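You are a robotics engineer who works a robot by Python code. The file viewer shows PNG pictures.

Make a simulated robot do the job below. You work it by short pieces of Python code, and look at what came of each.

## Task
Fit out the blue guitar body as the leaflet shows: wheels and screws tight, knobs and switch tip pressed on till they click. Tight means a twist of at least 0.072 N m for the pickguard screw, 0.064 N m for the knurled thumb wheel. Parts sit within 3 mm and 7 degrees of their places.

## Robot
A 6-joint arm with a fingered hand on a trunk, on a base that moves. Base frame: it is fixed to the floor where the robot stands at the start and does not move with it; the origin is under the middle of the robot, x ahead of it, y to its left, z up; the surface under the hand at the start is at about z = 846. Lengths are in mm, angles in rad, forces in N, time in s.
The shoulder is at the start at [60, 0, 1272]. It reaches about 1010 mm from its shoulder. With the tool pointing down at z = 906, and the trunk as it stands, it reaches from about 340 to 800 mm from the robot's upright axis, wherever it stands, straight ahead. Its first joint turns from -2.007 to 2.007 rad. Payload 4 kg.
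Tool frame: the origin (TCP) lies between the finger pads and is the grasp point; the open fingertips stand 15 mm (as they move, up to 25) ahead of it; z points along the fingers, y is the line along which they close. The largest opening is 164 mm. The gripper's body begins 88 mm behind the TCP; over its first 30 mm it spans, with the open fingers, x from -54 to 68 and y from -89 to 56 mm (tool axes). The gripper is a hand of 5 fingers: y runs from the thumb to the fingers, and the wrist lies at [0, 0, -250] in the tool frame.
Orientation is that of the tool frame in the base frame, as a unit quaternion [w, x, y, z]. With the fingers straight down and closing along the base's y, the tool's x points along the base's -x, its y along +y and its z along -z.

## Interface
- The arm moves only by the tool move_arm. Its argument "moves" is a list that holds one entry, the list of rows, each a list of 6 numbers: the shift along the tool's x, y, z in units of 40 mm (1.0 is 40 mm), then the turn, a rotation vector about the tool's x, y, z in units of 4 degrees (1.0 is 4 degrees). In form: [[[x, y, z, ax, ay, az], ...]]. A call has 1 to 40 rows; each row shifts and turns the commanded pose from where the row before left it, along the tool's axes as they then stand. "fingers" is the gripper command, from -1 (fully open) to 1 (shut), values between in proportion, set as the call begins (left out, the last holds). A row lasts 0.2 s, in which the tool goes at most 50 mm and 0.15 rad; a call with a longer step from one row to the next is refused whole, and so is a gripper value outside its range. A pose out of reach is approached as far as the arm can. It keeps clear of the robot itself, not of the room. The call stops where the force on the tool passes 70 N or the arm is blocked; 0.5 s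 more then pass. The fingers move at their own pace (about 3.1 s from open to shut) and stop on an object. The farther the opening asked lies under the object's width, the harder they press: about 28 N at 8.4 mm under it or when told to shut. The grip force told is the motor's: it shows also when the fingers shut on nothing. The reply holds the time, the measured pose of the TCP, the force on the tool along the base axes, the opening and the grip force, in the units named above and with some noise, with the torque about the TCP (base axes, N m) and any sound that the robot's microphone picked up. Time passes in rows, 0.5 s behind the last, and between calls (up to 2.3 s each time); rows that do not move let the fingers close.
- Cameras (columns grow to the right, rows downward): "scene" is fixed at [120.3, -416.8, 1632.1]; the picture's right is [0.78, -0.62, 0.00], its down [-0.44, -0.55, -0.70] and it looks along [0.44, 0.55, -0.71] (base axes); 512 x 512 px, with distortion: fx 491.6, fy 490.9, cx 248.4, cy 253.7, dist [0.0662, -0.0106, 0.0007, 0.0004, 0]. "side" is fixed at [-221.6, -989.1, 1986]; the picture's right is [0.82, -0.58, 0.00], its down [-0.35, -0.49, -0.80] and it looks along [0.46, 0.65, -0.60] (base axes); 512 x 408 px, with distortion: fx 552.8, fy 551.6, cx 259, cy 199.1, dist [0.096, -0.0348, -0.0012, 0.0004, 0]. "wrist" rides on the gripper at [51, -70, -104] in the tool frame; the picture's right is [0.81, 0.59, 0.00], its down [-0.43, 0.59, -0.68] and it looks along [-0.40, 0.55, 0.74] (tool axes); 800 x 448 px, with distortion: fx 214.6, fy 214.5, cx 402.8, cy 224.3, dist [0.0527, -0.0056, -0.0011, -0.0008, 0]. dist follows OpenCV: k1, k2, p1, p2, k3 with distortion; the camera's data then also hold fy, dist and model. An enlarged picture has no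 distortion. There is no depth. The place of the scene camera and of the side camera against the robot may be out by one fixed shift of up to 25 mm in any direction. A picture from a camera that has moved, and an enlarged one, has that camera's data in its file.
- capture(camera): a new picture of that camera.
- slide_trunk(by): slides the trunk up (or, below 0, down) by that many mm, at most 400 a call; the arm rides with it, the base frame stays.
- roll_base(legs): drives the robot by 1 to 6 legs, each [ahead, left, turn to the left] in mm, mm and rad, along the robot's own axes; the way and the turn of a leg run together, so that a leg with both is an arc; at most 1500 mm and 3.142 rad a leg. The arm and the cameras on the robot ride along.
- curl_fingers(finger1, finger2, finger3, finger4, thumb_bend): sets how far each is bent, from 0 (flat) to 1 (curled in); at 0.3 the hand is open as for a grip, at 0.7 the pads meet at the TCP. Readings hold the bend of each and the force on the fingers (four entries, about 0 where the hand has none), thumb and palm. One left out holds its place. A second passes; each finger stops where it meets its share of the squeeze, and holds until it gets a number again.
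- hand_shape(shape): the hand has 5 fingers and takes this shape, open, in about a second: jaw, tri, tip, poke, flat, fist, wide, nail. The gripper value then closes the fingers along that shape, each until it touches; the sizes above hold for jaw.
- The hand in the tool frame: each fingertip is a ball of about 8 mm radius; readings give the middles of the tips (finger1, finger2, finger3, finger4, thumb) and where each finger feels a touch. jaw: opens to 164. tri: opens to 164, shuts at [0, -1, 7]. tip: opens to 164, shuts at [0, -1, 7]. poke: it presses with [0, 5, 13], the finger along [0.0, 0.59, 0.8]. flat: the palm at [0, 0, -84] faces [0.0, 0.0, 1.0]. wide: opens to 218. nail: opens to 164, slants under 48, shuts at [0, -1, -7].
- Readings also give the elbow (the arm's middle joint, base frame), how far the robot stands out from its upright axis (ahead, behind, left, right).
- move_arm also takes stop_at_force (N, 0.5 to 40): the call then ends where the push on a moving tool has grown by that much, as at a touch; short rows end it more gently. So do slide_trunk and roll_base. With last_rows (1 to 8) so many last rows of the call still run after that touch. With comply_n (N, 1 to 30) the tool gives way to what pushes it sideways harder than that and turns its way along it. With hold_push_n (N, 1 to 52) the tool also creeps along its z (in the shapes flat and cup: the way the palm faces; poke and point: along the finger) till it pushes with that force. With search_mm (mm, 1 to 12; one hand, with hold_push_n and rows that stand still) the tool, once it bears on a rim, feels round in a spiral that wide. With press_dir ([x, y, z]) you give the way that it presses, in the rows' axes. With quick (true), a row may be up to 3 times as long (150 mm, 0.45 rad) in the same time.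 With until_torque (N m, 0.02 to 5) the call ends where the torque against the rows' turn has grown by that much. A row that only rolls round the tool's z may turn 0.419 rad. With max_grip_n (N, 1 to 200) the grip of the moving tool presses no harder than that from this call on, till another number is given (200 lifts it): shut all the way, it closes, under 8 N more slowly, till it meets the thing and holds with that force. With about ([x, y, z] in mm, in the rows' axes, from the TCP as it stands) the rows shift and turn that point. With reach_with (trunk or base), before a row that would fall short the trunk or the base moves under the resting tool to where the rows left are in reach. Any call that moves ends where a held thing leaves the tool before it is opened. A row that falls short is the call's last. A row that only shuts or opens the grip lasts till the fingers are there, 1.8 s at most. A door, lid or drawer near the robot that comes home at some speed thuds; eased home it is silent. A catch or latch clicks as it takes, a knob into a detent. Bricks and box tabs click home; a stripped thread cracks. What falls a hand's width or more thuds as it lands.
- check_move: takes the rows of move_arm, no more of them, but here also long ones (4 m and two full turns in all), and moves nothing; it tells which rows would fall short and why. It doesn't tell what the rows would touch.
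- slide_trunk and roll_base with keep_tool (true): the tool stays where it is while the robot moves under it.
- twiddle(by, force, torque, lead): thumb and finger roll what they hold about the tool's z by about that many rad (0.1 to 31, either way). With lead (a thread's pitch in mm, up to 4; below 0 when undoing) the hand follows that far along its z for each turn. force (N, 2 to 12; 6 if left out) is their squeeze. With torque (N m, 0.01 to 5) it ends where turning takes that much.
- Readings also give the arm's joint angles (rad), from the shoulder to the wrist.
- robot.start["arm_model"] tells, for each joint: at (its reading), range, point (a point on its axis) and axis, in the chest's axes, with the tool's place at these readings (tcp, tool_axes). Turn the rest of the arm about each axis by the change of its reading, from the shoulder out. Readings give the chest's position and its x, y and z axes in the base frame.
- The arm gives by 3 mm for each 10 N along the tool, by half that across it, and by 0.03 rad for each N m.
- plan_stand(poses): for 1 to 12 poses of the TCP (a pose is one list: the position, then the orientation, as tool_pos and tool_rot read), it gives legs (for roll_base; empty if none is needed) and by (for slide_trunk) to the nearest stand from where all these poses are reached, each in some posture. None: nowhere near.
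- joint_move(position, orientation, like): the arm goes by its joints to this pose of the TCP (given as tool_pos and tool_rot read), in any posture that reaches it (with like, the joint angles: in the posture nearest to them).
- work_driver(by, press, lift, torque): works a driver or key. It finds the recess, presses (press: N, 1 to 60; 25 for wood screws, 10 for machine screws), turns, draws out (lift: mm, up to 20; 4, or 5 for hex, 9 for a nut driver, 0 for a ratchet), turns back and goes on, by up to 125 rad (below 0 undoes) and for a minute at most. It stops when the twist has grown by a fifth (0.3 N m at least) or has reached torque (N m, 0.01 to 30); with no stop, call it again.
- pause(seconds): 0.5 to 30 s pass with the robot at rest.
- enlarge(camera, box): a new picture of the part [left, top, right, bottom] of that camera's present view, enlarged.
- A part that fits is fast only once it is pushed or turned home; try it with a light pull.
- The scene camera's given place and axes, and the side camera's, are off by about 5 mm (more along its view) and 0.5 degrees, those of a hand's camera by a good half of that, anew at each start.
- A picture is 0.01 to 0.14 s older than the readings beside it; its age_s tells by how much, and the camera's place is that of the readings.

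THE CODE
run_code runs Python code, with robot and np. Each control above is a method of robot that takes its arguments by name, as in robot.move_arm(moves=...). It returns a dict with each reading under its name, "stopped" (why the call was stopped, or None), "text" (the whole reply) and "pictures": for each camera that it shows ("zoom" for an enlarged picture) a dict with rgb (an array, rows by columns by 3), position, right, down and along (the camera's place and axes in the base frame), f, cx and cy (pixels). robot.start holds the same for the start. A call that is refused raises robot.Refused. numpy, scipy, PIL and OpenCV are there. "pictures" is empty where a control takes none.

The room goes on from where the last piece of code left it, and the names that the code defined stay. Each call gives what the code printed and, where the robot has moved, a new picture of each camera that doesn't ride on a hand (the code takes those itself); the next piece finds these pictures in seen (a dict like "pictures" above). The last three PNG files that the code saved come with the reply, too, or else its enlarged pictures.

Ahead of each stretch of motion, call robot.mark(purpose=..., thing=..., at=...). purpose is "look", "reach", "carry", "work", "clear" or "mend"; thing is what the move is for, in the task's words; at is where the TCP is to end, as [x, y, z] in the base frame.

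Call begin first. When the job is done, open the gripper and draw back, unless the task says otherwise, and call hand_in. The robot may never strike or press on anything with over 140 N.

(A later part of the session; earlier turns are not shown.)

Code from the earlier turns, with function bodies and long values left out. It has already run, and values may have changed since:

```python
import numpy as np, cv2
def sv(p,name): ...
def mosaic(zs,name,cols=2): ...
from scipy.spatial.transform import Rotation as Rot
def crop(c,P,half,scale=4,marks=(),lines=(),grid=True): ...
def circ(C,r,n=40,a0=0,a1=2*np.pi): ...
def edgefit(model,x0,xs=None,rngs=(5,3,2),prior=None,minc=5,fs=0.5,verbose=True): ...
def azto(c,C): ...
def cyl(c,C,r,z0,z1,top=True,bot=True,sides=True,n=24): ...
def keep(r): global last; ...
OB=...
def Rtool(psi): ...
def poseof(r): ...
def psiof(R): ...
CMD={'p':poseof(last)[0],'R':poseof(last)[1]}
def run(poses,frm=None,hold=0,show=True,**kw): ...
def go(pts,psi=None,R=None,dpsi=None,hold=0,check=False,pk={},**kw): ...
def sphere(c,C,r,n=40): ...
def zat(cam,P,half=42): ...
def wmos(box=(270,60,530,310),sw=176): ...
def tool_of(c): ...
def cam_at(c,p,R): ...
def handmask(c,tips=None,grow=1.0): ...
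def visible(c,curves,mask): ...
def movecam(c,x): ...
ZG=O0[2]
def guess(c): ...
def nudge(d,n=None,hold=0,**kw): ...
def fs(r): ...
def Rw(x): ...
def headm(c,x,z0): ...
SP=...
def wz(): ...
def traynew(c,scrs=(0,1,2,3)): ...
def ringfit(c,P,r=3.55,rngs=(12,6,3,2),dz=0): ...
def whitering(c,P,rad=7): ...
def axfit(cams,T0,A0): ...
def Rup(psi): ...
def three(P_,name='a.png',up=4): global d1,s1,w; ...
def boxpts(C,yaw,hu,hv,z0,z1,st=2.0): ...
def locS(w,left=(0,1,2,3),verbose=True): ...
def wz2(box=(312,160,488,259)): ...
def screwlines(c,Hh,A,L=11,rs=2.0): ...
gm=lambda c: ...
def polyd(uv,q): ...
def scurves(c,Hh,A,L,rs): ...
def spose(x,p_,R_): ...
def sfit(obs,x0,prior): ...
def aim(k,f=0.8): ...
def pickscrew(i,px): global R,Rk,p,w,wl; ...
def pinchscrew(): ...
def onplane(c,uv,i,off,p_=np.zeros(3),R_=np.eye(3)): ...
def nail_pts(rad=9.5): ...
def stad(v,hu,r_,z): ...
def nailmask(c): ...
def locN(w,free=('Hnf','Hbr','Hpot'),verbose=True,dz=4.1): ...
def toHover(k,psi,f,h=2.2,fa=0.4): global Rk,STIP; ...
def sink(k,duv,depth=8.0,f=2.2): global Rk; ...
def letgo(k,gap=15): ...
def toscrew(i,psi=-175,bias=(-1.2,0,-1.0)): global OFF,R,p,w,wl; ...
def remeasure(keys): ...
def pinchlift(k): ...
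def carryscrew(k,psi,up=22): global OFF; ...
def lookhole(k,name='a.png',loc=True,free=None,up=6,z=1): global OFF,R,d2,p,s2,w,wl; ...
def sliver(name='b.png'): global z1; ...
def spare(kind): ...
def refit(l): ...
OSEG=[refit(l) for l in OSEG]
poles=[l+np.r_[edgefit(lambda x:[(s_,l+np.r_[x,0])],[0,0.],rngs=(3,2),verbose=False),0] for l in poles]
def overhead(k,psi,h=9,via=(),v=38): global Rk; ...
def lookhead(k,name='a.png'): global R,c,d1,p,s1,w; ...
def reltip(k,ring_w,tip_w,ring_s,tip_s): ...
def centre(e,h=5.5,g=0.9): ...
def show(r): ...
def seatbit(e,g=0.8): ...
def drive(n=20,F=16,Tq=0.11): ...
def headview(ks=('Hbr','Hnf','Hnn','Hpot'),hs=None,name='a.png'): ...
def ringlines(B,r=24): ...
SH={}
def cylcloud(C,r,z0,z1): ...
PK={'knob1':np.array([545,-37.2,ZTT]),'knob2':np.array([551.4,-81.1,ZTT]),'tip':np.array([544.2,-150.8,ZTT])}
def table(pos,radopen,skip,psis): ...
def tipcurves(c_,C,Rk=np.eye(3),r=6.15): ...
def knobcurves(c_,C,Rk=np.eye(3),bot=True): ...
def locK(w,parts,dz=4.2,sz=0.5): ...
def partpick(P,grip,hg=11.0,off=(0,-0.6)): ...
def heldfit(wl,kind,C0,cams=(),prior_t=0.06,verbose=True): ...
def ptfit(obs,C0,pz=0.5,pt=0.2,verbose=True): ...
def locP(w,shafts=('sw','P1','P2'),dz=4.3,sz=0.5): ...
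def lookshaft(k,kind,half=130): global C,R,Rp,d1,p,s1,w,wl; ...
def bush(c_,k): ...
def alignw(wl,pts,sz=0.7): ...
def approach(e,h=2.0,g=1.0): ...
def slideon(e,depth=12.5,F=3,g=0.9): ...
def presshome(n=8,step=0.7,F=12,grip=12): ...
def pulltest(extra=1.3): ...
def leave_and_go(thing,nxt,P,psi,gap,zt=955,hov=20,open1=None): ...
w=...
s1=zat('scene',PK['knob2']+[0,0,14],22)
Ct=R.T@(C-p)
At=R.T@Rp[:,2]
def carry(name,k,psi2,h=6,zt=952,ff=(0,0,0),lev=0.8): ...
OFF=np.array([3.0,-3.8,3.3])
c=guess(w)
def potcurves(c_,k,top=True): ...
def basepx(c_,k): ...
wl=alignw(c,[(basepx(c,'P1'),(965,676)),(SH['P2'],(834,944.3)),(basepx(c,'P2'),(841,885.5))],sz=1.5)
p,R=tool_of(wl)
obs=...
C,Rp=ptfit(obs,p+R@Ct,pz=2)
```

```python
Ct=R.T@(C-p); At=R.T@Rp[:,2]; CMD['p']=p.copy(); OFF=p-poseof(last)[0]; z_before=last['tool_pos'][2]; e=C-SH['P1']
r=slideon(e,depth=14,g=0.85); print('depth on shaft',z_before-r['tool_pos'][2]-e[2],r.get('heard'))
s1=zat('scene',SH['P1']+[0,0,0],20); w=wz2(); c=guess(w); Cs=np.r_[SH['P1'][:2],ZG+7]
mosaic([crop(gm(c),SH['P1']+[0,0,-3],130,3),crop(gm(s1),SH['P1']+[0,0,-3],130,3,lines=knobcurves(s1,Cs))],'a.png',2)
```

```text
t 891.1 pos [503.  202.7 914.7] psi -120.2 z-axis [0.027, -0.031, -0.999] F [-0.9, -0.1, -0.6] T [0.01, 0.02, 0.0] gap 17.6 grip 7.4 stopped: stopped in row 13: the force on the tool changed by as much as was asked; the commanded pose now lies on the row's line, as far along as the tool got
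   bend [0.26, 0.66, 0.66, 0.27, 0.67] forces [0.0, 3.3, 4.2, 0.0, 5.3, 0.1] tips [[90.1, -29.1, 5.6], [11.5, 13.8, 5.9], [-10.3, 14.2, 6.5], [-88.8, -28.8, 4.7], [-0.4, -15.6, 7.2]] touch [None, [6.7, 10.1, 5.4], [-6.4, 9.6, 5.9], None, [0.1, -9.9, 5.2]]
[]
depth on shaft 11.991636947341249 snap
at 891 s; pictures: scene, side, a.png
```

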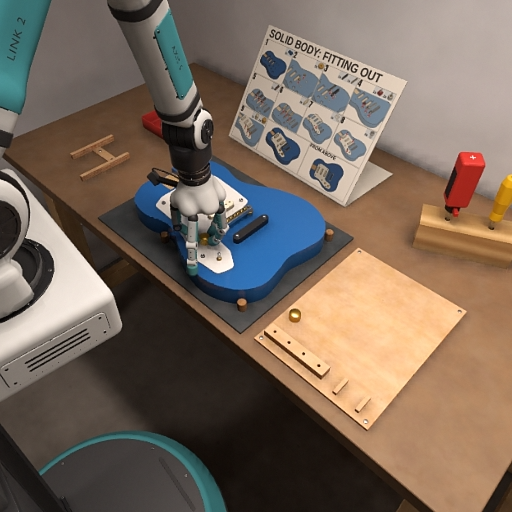

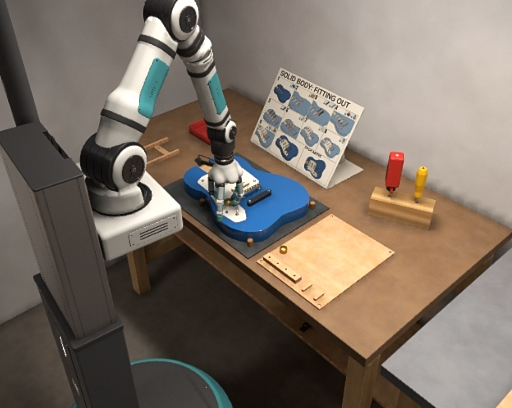

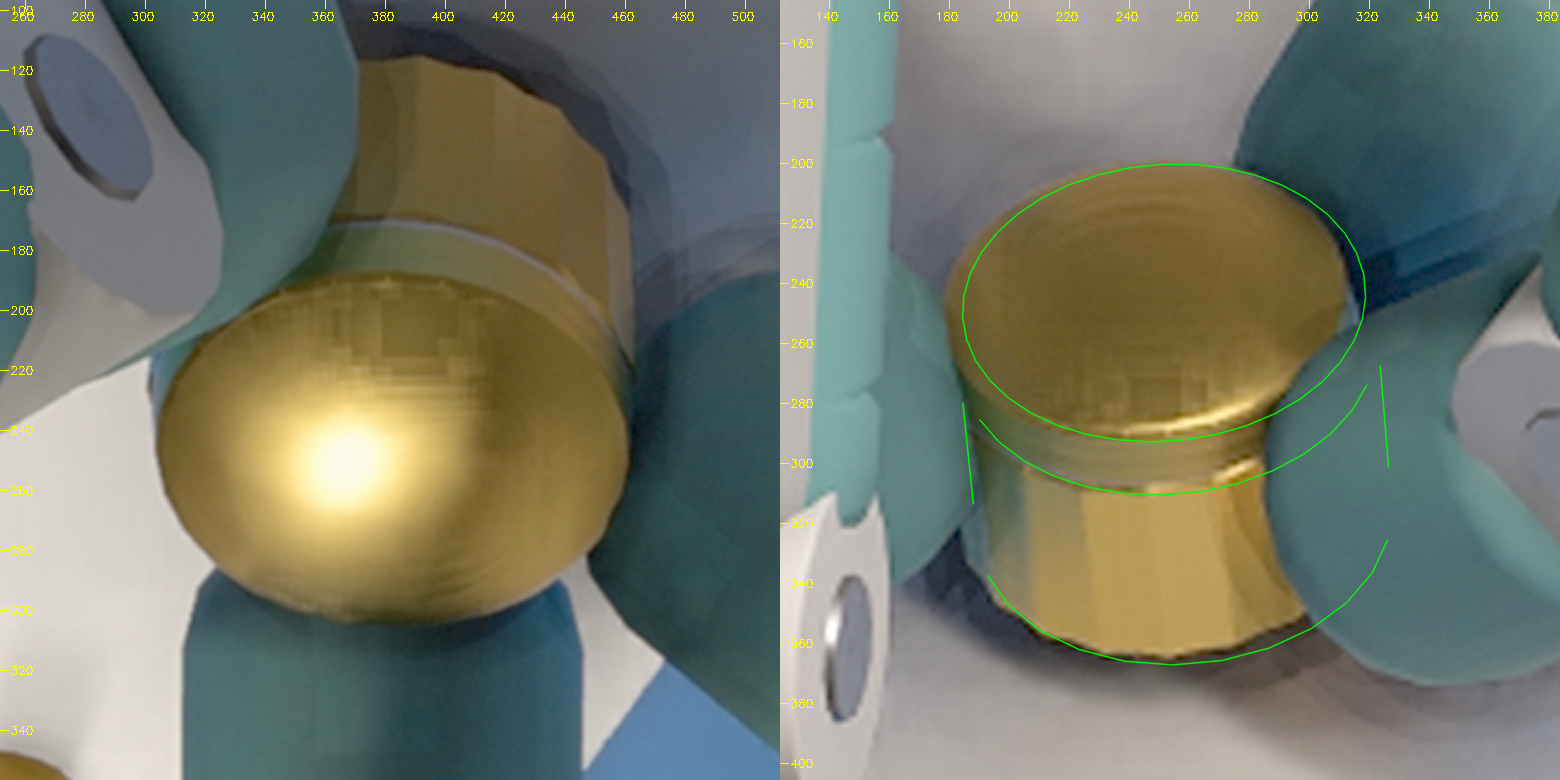

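```python
robot.mark(purpose='work',thing='gold knob',at=(poseof(last)[0]+[0,0,0.5]).tolist())
sprev=s1; r=pulltest(extra=1.5); s1=zat('scene',SH['P1']+[0,0,0],20)
mosaic([crop(gm(z_),SH['P1']+[0,0,-3],110,3.5,lines=knobcurves(z_,Cs)) for z_ in (sprev,s1)],'a.png',2)
```

```text
t 892.2 pos [502.7 202.1 915.1] psi -120.2 z-axis [0.027, -0.031, -0.999] F [-0.5, -0.3, -2.9] T [-0.01, 0.02, 0.01] gap 17.7 grip 6.8 stopped: None
mean [0.68, -0.13, -2.89] None
at 892 s; pictures: scene, side, a.png
```

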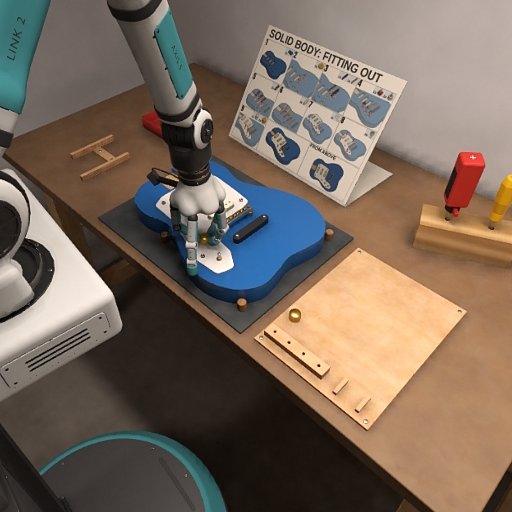

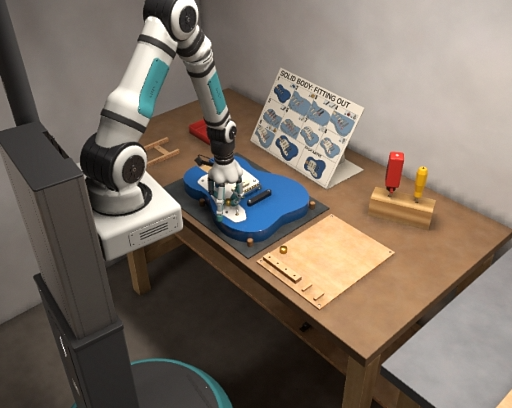

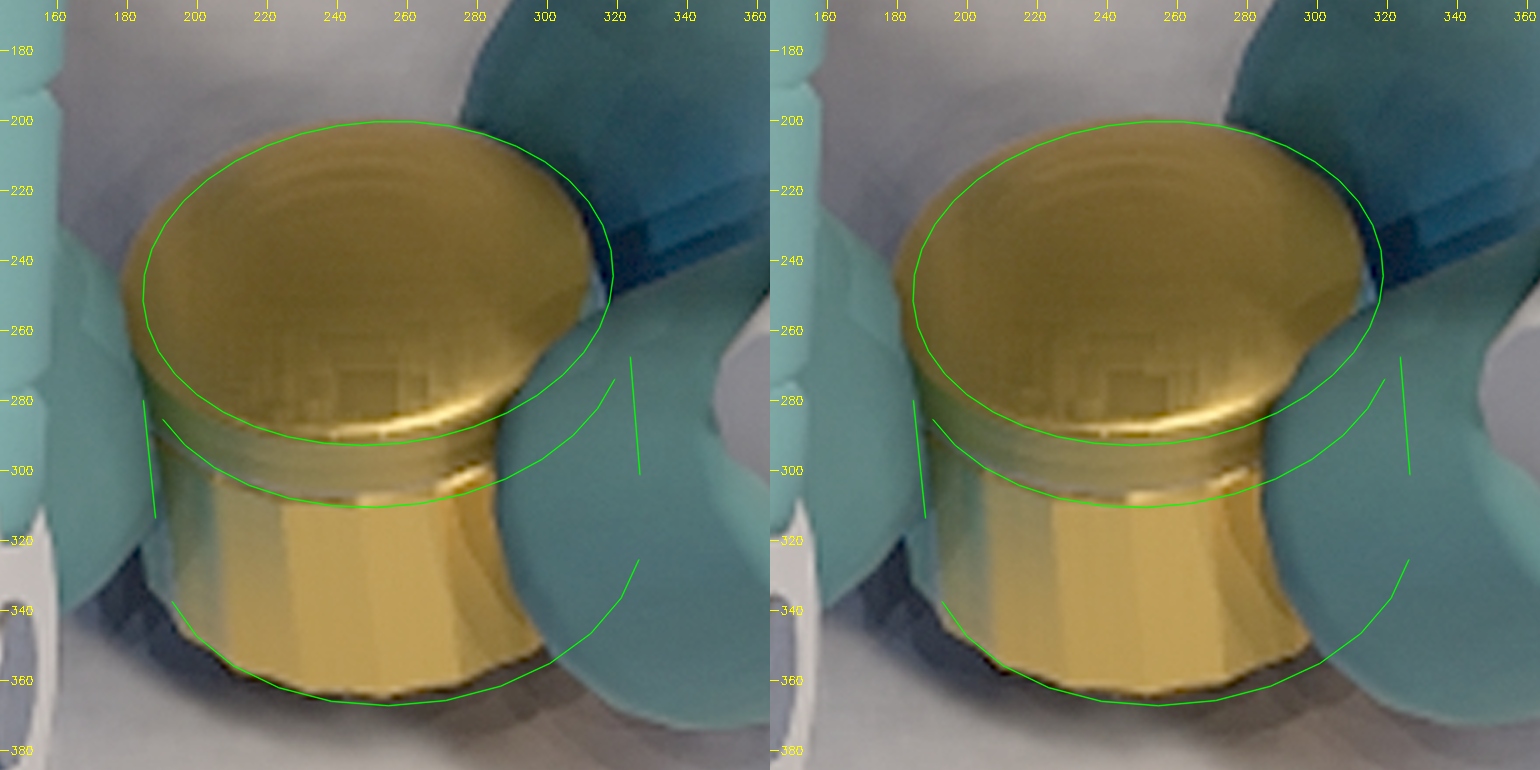

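```python
OB['k1G']=cylcloud(SH['P1'],11.3,ZG+7,ZG+24)
r=leave_and_go('gold knob','second gold knob',PK['knob1']+[1.8,-0.5,0],-166,35,hov=21,open1=33)
OFF=np.array([1.3,-3.2,3.6])
w=wmos((180,30,560,330)); wl=locK(w,('knob1',),dz=3.7); p,R=tool_of(wl)
im=crop(gm(wl),(wl['rgb'].shape[1]/2,wl['rgb'].shape[0]/2),(wl['rgb'].shape[1]//2,wl['rgb'].shape[0]//2),0.7,lines=wl['V']); sv(im,'a.png')
s1=zat('scene',SH['P1']+[0,0,0],14); d1=zat('side',SH['P1']+[0,0,0],14)
mosaic([crop(gm(s1),SH['P1']+[0,0,-3],120,2.5,lines=knobcurves(s1,Cs)),crop(gm(s1),SH['P1']+[0,0,-3],120,2.5),crop(gm(d1),SH['P1']+[0,0,-3],75,4)],'b.png',3)
```

```text
released [0.0, 0.0, 0.0, 0.1, 0.0, 0.0] 33.6 None
t 897.8 pos [541.9 -36.8 884.6] psi -166.2 z-axis [0.007, 0.005, -1.0] F [0.5, -0.5, -0.4] T [-0.03, -0.03, 0.01] gap 35.4 grip 0.2 stopped: None
   bend [0.0, 0.62, 0.62, 0.0, 0.61] forces [0.0, 0.0, 0.0, 0.0, 0.0, 0.0] tips [[111.1, -36.1, -9.4], [15.4, 20.6, 6.3], [-15.7, 19.7, 6.4], [-111.8, -37.6, -10.4], [0.6, -26.1, 6.0]] touch None
None
edgefit n 86 med|r| 0.35 inl 0.74
located [543.92 -39.93 890.4 ] psi -166.25 [0.0061, 0.0048] minus reading [ 2.02 -3.13  5.8 ] minus cmd [-2.88 -2.23  0.7 ]
at 898 s; pictures: scene, side, a.png, b.png
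```

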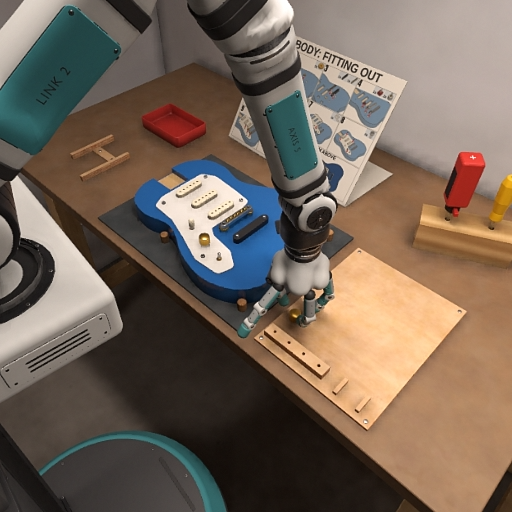

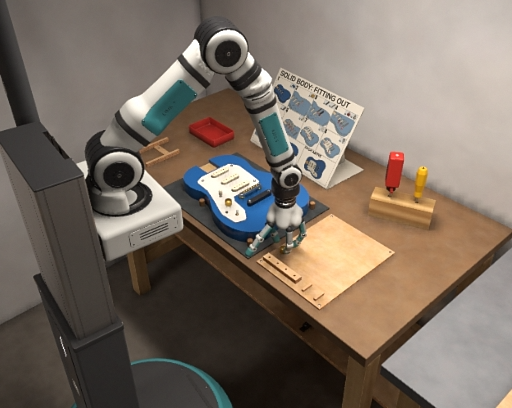

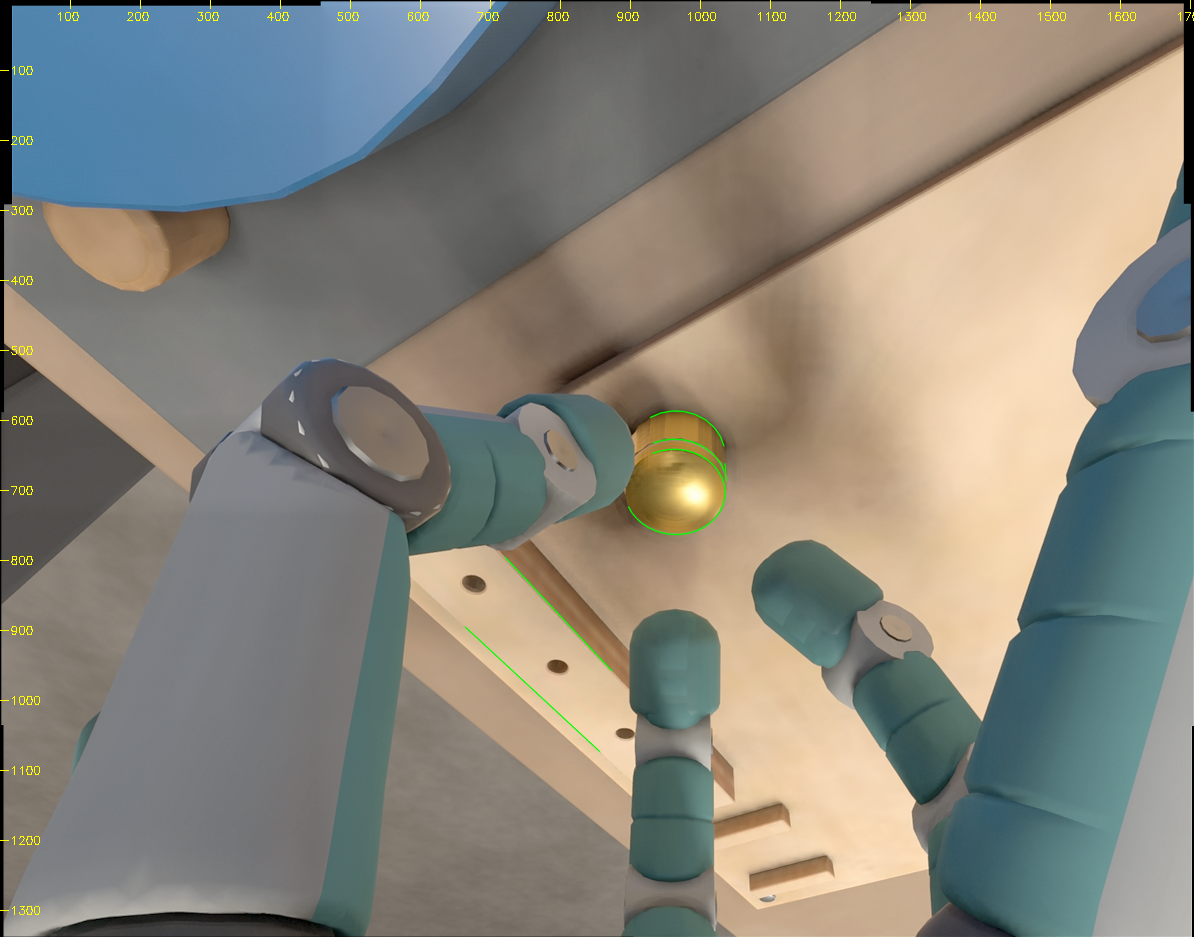

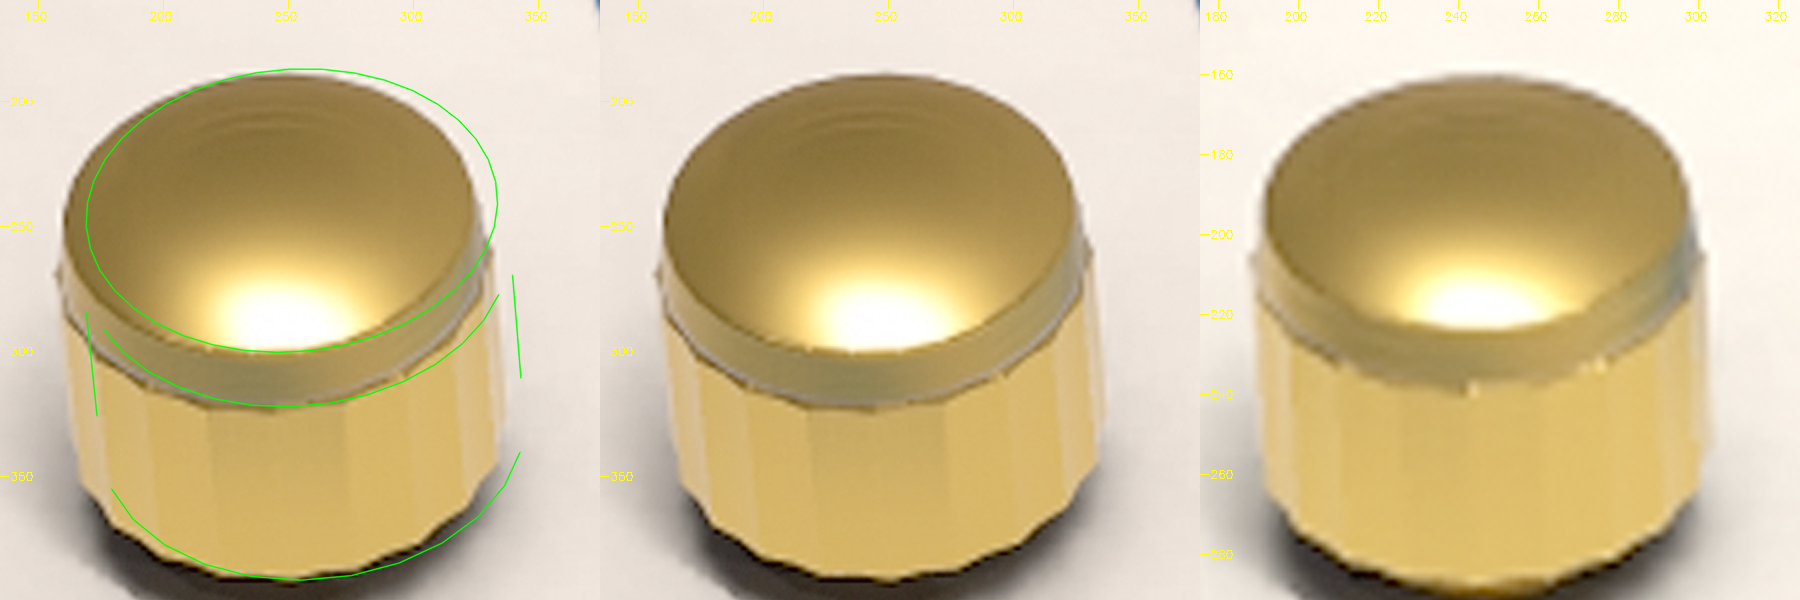

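```python
def locK2(w,parts,dz=3.8,sz=0.5):
    c=guess(w); m=handmask(c,grow=1.05); z0=poseof(last)[0][2]+dz-tool_of(c)[0][2]
    L=traynew(c)+[circ(SP[i],3.6,30) for i in range(4)]
    for k in parts: L+=knobcurves(c,PK[k])
    V=visible(c,L,m)
    y=edgefit(lambda x:(lambda cc:[(cc,l) for l in V])(movecam(c,x)),[0,0,z0,0,0,0],xs=[1,1,1,.005,.005,.005],rngs=(12,7,4,3),fs=1.0,prior=lambda x:np.r_[x[:2]/1.5,(x[2]-z0)/sz,x[3:5]/0.001,x[5]/0.003])
    o=movecam(c,y); o['V']=V; p,R=tool_of(o)
    print('located',p,'psi %.2f'%psiof(R),np.round(R[:2,2],4).tolist(),'minus reading',p-poseof(last)[0],'minus cmd',p-CMD['p']); return o
wl=locK2(w,('knob1',),sz=0.3); p,R=tool_of(wl)
s1=zat('scene',PK['knob1']+[0,0,24],25); d1=zat('side',PK['knob1']+[0,0,24],25)
tips=np.array(last['fingertips'])@R.T+p
mosaic([crop(gm(s1),PK['knob1']+[0,0,24],200,2,lines=[sphere(s1,t,8.2) for t in tips[[1,2,4]]]),crop(gm(d1),PK['knob1']+[0,0,24],133,3,lines=[sphere(d1,t,8.2) for t in tips[[1,2,4]]])],'b.png',2)
```

```text
edgefit n 95 med|r| 0.64 inl 0.63
located [543.66 -40.02 889.81] psi -166.44 [0.0054, 0.0048] minus reading [ 1.76 -3.22  5.21] minus cmd [-3.14 -2.32  0.11]
at 898 s; pictures: b.png
```

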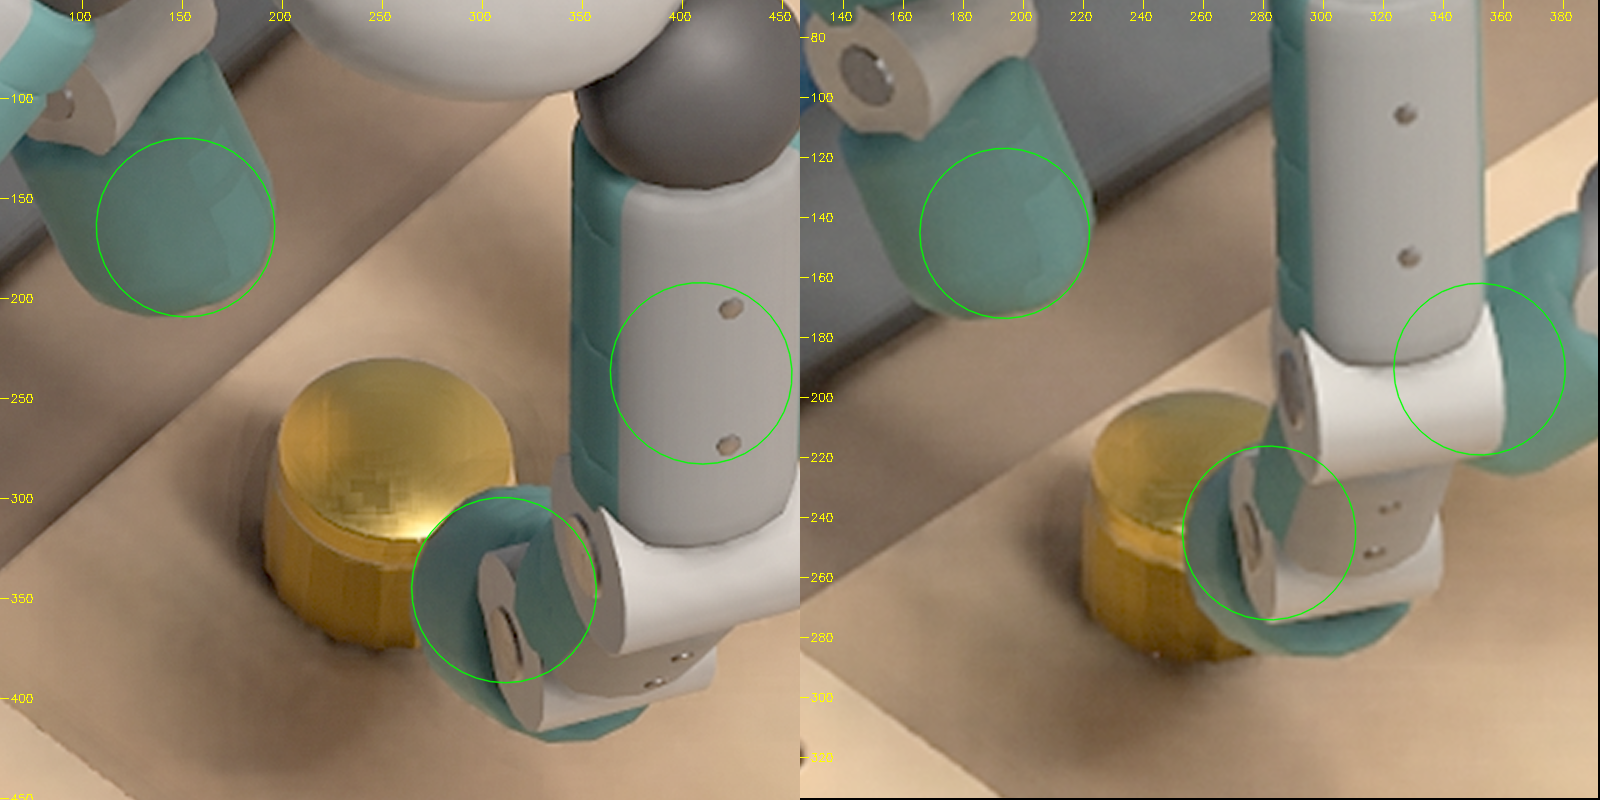

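```python
r=partpick(PK['knob1'],7,hg=11.0,off=(0,-0.2))
w=wmos((180,30,560,330)); wl=locK2(w,('knob1',),dz=4.0); p,R=tool_of(wl); e=R.T@(PK['knob1']+[0,0,10.8]-p); print('part in tool',e)
if np.linalg.norm(e[:2])<1.5 and not r['stopped']:
    r=run([],hold=4,fingers=1,max_grip_n=7); fs(r); print(r.get('mean force'))
    w=wmos((180,30,560,330)); wl=cam_at(w,p,R)
s1=zat('scene',PK['knob1']+[0,0,14],22); d1=zat('side',PK['knob1']+[0,0,14],20); Cq=PK['knob1']
mosaic([crop(gm(wl),Cq+[0,0,10],130,3,lines=knobcurves(wl,Cq)),crop(gm(s1),Cq+[0,0,10],130,3,lines=knobcurves(s1,Cq)),crop(gm(wl),Cq+[0,0,10],130,3),crop(gm(s1),Cq+[0,0,10],130,3)],'a.png',2)
```

```text
t 899.5 pos [542.8 -32.6 864. ] psi -166.2 z-axis [0.007, 0.005, -1.0] F [0.0, 0.3, -0.8] T [0.01, 0.0, 0.0] gap 35.4 grip 0.1 stopped: None
edgefit n 110 med|r| 0.54 inl 0.63
located [545.31 -37.29 868.99] psi -166.35 [0.0063, 0.0051] minus reading [ 2.51 -4.69  4.99] minus cmd [0.26 0.1  0.29]
part in tool [-0.33 -0.14  6.98]
t 901.4 pos [542.7 -32.5 864. ] psi -166.2 z-axis [0.007, 0.005, -1.0] F [0.6, -0.6, -0.9] T [0.0, 0.0, 0.03] gap 18.6 grip 5.0 stopped: None
   bend [0.16, 0.65, 0.66, 0.18, 0.66] forces [0.0, 2.4, 3.2, 0.0, 4.3, 0.0] tips [[99.2, -31.8, 0.0], [11.5, 14.8, 5.5], [-9.6, 14.1, 7.1], [-98.6, -32.7, 0.3], [0.3, -15.8, 5.7]] touch [None, [8.1, 10.2, 5.1], [-6.1, 8.9, 6.0], None, [1.1, -10.7, 6.0]]
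[0.1, -0.14, 0.16]
at 901 s; pictures: scene, side, a.png
```

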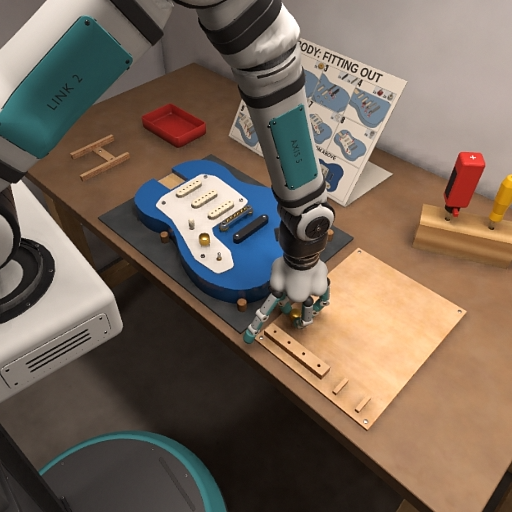

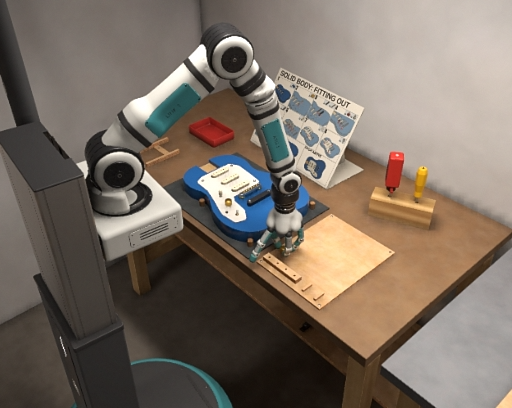

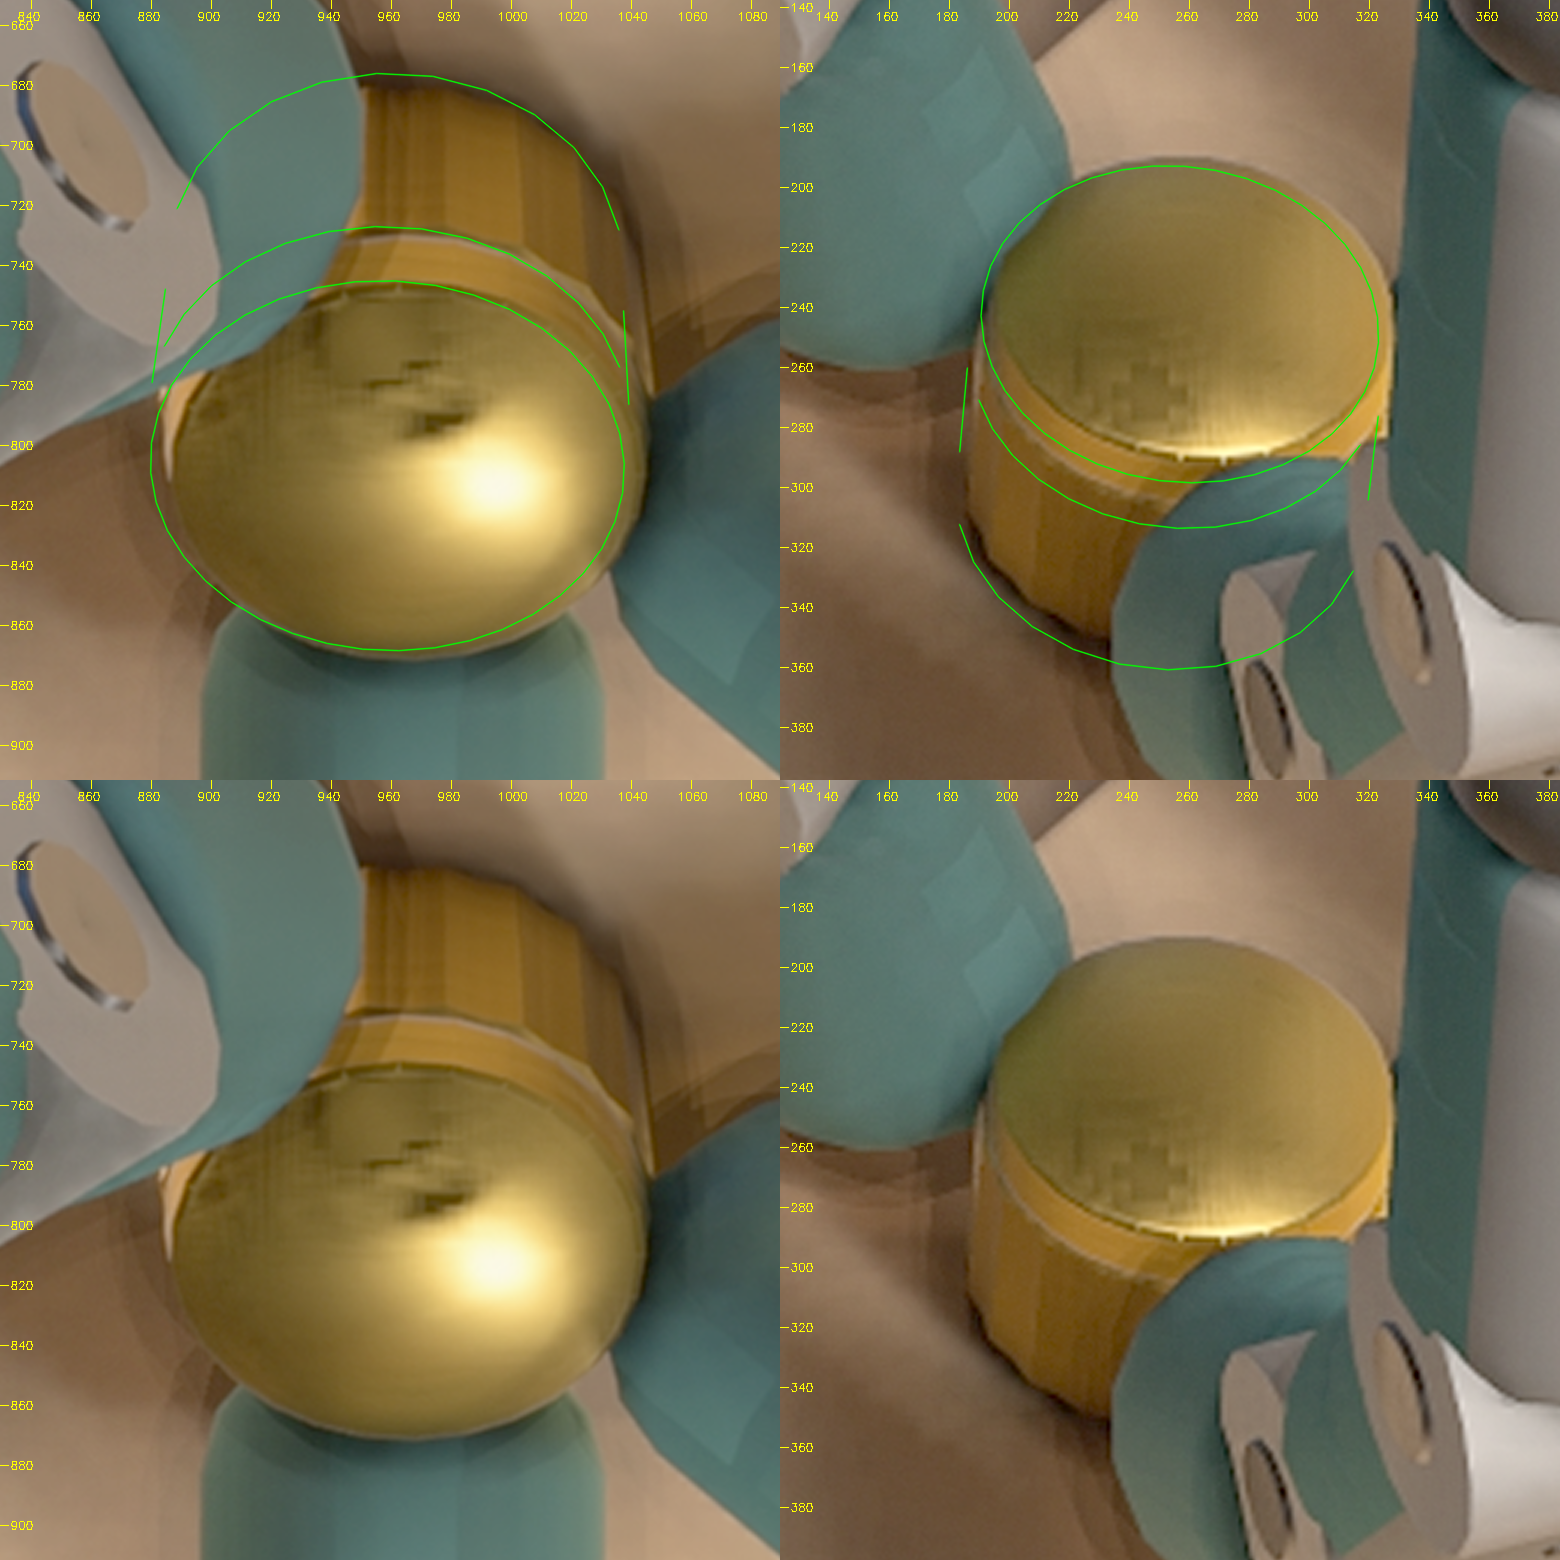

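```python
obs=[(wl,16.2,10.75,q_) for q_ in ((965,746),(1010,757),(1035,777),(1045.5,806),(1025,850),(968,871.5),(910,854),(887,806),(897,778))]+[(wl,12.6,11.1,q_) for q_ in ((965,729),(1000,735),(1025,750))]+[(wl,0,11.2,q_) for q_ in ((965,680),(1003,690),(1022,703))]+[(s1,16.2,10.75,q_) for q_ in ((225,197),(257,190),(300,202),(327,240),(300,284),(265,290.5),(225,281),(196,245))]+[(s1,0,11.2,q_) for q_ in ((192,322),(207,337),(230,349))]+[(s1,12.6,11.1,(235,300))]
C,Rp=ptfit(obs,PK['knob1']+[0,0,1],pz=1); print('bottom',C-PK['knob1'],'tilt',np.degrees(Rp[:2,2]),'in tool',R.T@(C-p),R.T@Rp[:,2])
Ct=R.T@(C-p); At=R.T@Rp[:,2]; CMD['p']=p.copy()
r=run([],hold=1,show=True); fs(r)
```

```text
res [-0.2 -0.5  0.7  0.6 -0.9 -1.5 -0.9 -0.8 -0.3 -0.6 -0.3 -0.2 -0.2 -1.2 -0.6 -1.3 -1.1 -1.2 -1.3 -0.3 -0.5  1.2  1.2  0.2 -1.5 -2.5 -1.3]
bottom [ 0.29 -0.49  0.86] tilt [2.49 1.15] in tool [-0.24  0.44 16.92] [ 0.05 -0.01 -1.  ]
t 901.9 pos [542.8 -32.5 864. ] psi -166.2 z-axis [0.007, 0.005, -1.0] F [-0.6, -0.3, 0.8] T [-0.01, 0.01, 0.01] gap 18.8 grip 4.7 stopped: None
   bend [0.18, 0.65, 0.66, 0.22, 0.66] forces [0.0, 2.4, 3.1, 0.0, 4.3, 0.0] tips [[98.2, -31.6, 2.2], [11.5, 14.8, 5.5], [-9.6, 14.1, 7.1], [-94.6, -30.7, 3.2], [0.3, -15.8, 5.7]] touch [None, [7.0, 10.3, 5.3], [-5.5, 9.0, 5.8], None, [1.3, -10.8, 6.4]]
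at 902 s; pictures: scene, side
```

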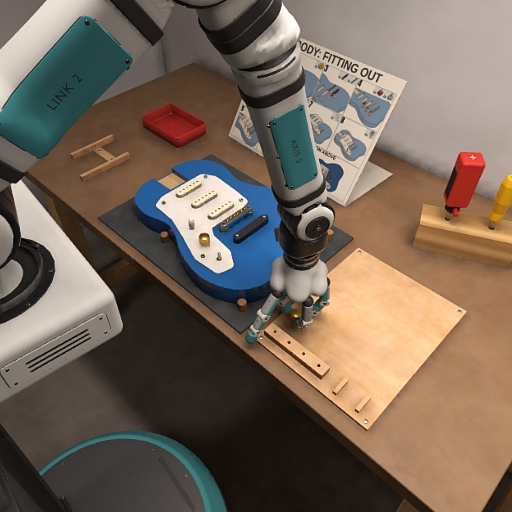

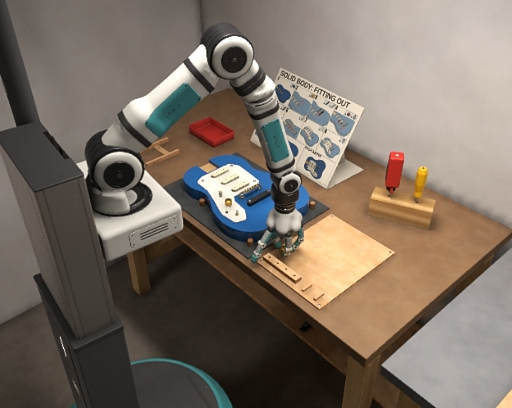

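```python
robot.mark(purpose='carry',thing='second gold knob onto the second pot',at=(SH['P2']+[0,0,5]-OFF).tolist())
wa=wz2(); r=nudge([0,0,9],n=3,hold=2); fs(r); wb=wz2()
ca=cam_at(wa,np.zeros(3),np.eye(3)); cb=cam_at(wb,np.zeros(3),np.eye(3))
Lk=[circ([0,0,16.2],10.75,40)@Rot.from_rotvec(np.cross([0,0,1.],At)/np.linalg.norm(np.cross([0,0,1.],At))*np.arccos(At[2])).as_matrix().T+Ct]
mosaic([crop(gm(z_),Ct+At*10,130,3,lines=Lk) for z_ in (ca,cb)],'a.png',2)
```

```text
t 903.0 pos [543.5 -32.6 873.8] psi -166.2 z-axis [0.007, 0.005, -1.0] F [-0.2, -0.2, -0.5] T [0.0, -0.04, 0.02] gap 18.8 grip 4.8 stopped: None
   bend [0.18, 0.65, 0.65, 0.23, 0.66] forces [0.1, 2.5, 2.7, 0.0, 4.2, 0.0] tips [[97.9, -30.9, 2.2], [11.5, 14.8, 5.5], [-9.6, 14.1, 7.1], [-94.0, -31.5, 3.1], [0.3, -15.8, 5.7]] touch [None, [7.4, 10.2, 6.3], [-6.4, 9.4, 5.8], None, [0.5, -10.6, 5.9]]
at 903 s; pictures: scene, side, a.png
```

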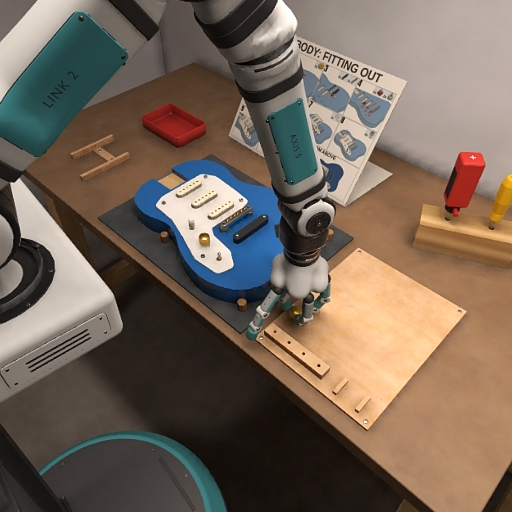

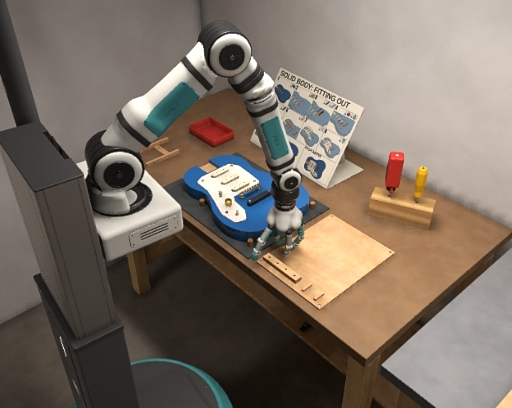

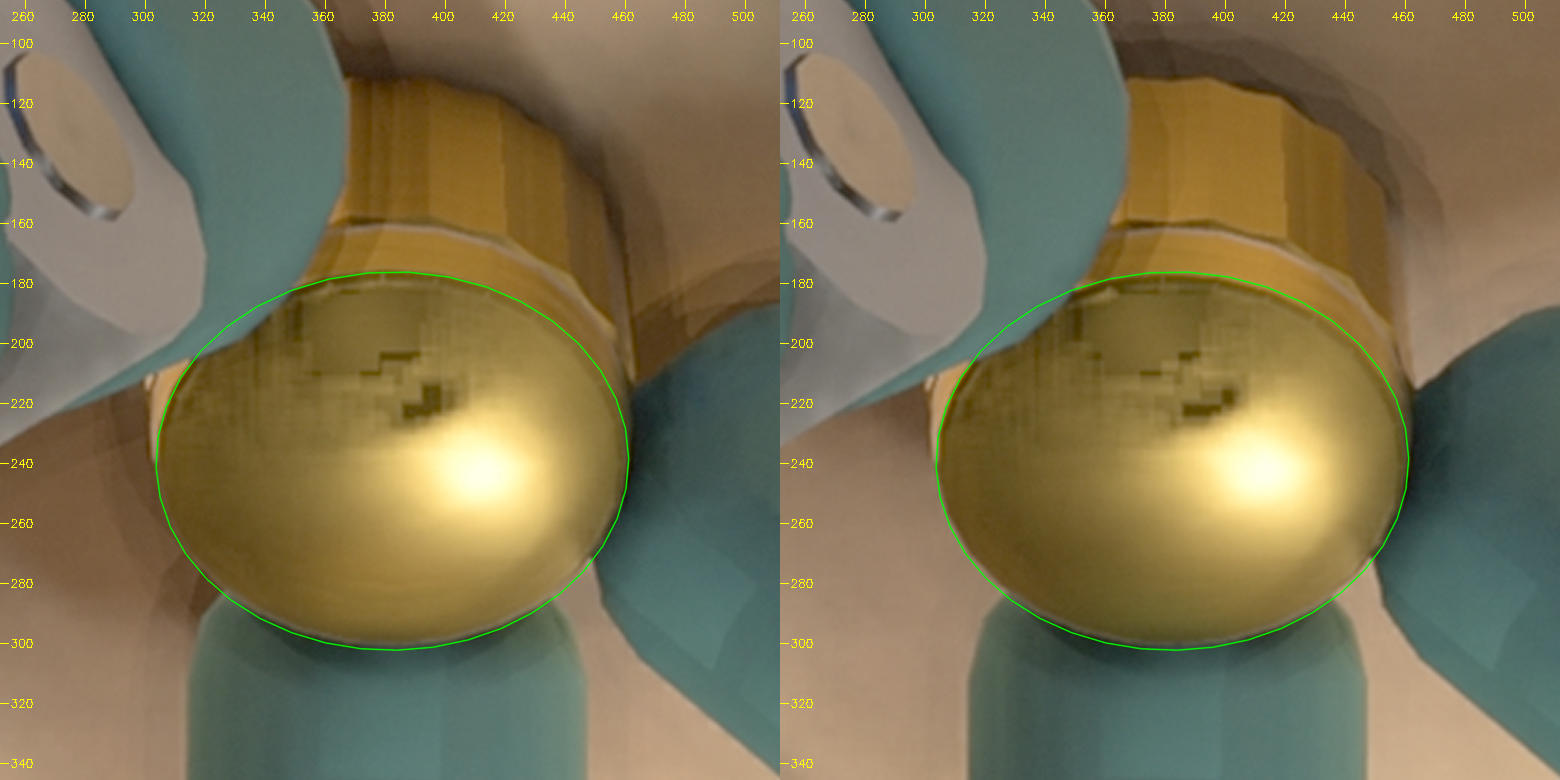

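```python
r=carry('second gold knob onto the second pot','P2',-84,h=6.5,ff=np.array([-2.2,-1.5,0])); OFF=np.array([2.9,-3.0,3.3])
w=wmos((180,30,600,330)); c=guess(w); s1=zat('scene',SH['P2']+[0,0,8],20); d1=zat('side',SH['P2']+[0,0,8],20); p,R=tool_of(c); C=p+R@Ct; Rp=Rot.from_rotvec(np.cross([0,0,1.],R@At)).as_matrix(); print(C-SH['P2'])
M=SH['P2']+[0,0,4]
mosaic([crop(gm(c),M,150,2.66,lines=knobcurves(c,C,Rp)+potcurves(c,'P2')),crop(gm(s1),M,150,2.66,lines=knobcurves(s1,C,Rp)+potcurves(s1,'P2')),crop(gm(c),SH['P2']-[0,0,12],66,6),crop(gm(s1),M,133,3)],'a.png',2)
sv(crop(gm(c),(c['rgb'].shape[1]/2,c['rgb'].shape[0]/2),(c['rgb'].shape[1]//2,c['rgb'].shape[0]//2),0.7,lines=visible(c,OSEG+poles,handmask(c))),'b.png')
```

```text
t 907.7 pos [499.4 146.4 933.1] psi -84.2 z-axis [-0.011, 0.045, -0.999] F [-0.3, -0.1, -0.4] T [-0.01, 0.01, 0.0] gap 18.8 grip 4.6 stopped: None
   bend [0.15, 0.65, 0.66, 0.24, 0.66] forces [0.1, 2.9, 2.7, 0.0, 4.5, 0.0] tips [[100.8, -33.0, -1.1], [10.7, 14.4, 5.9], [-9.6, 14.1, 7.1], [-92.9, -29.4, 3.1], [0.0, -17.6, 6.7]] touch [None, [7.0, 10.6, 5.8], [-6.8, 9.0, 6.4], None, [1.2, -10.8, 5.9]]
None
[-1.21 -0.42  6.16]
at 908 s; pictures: scene, side, a.png, b.png
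```

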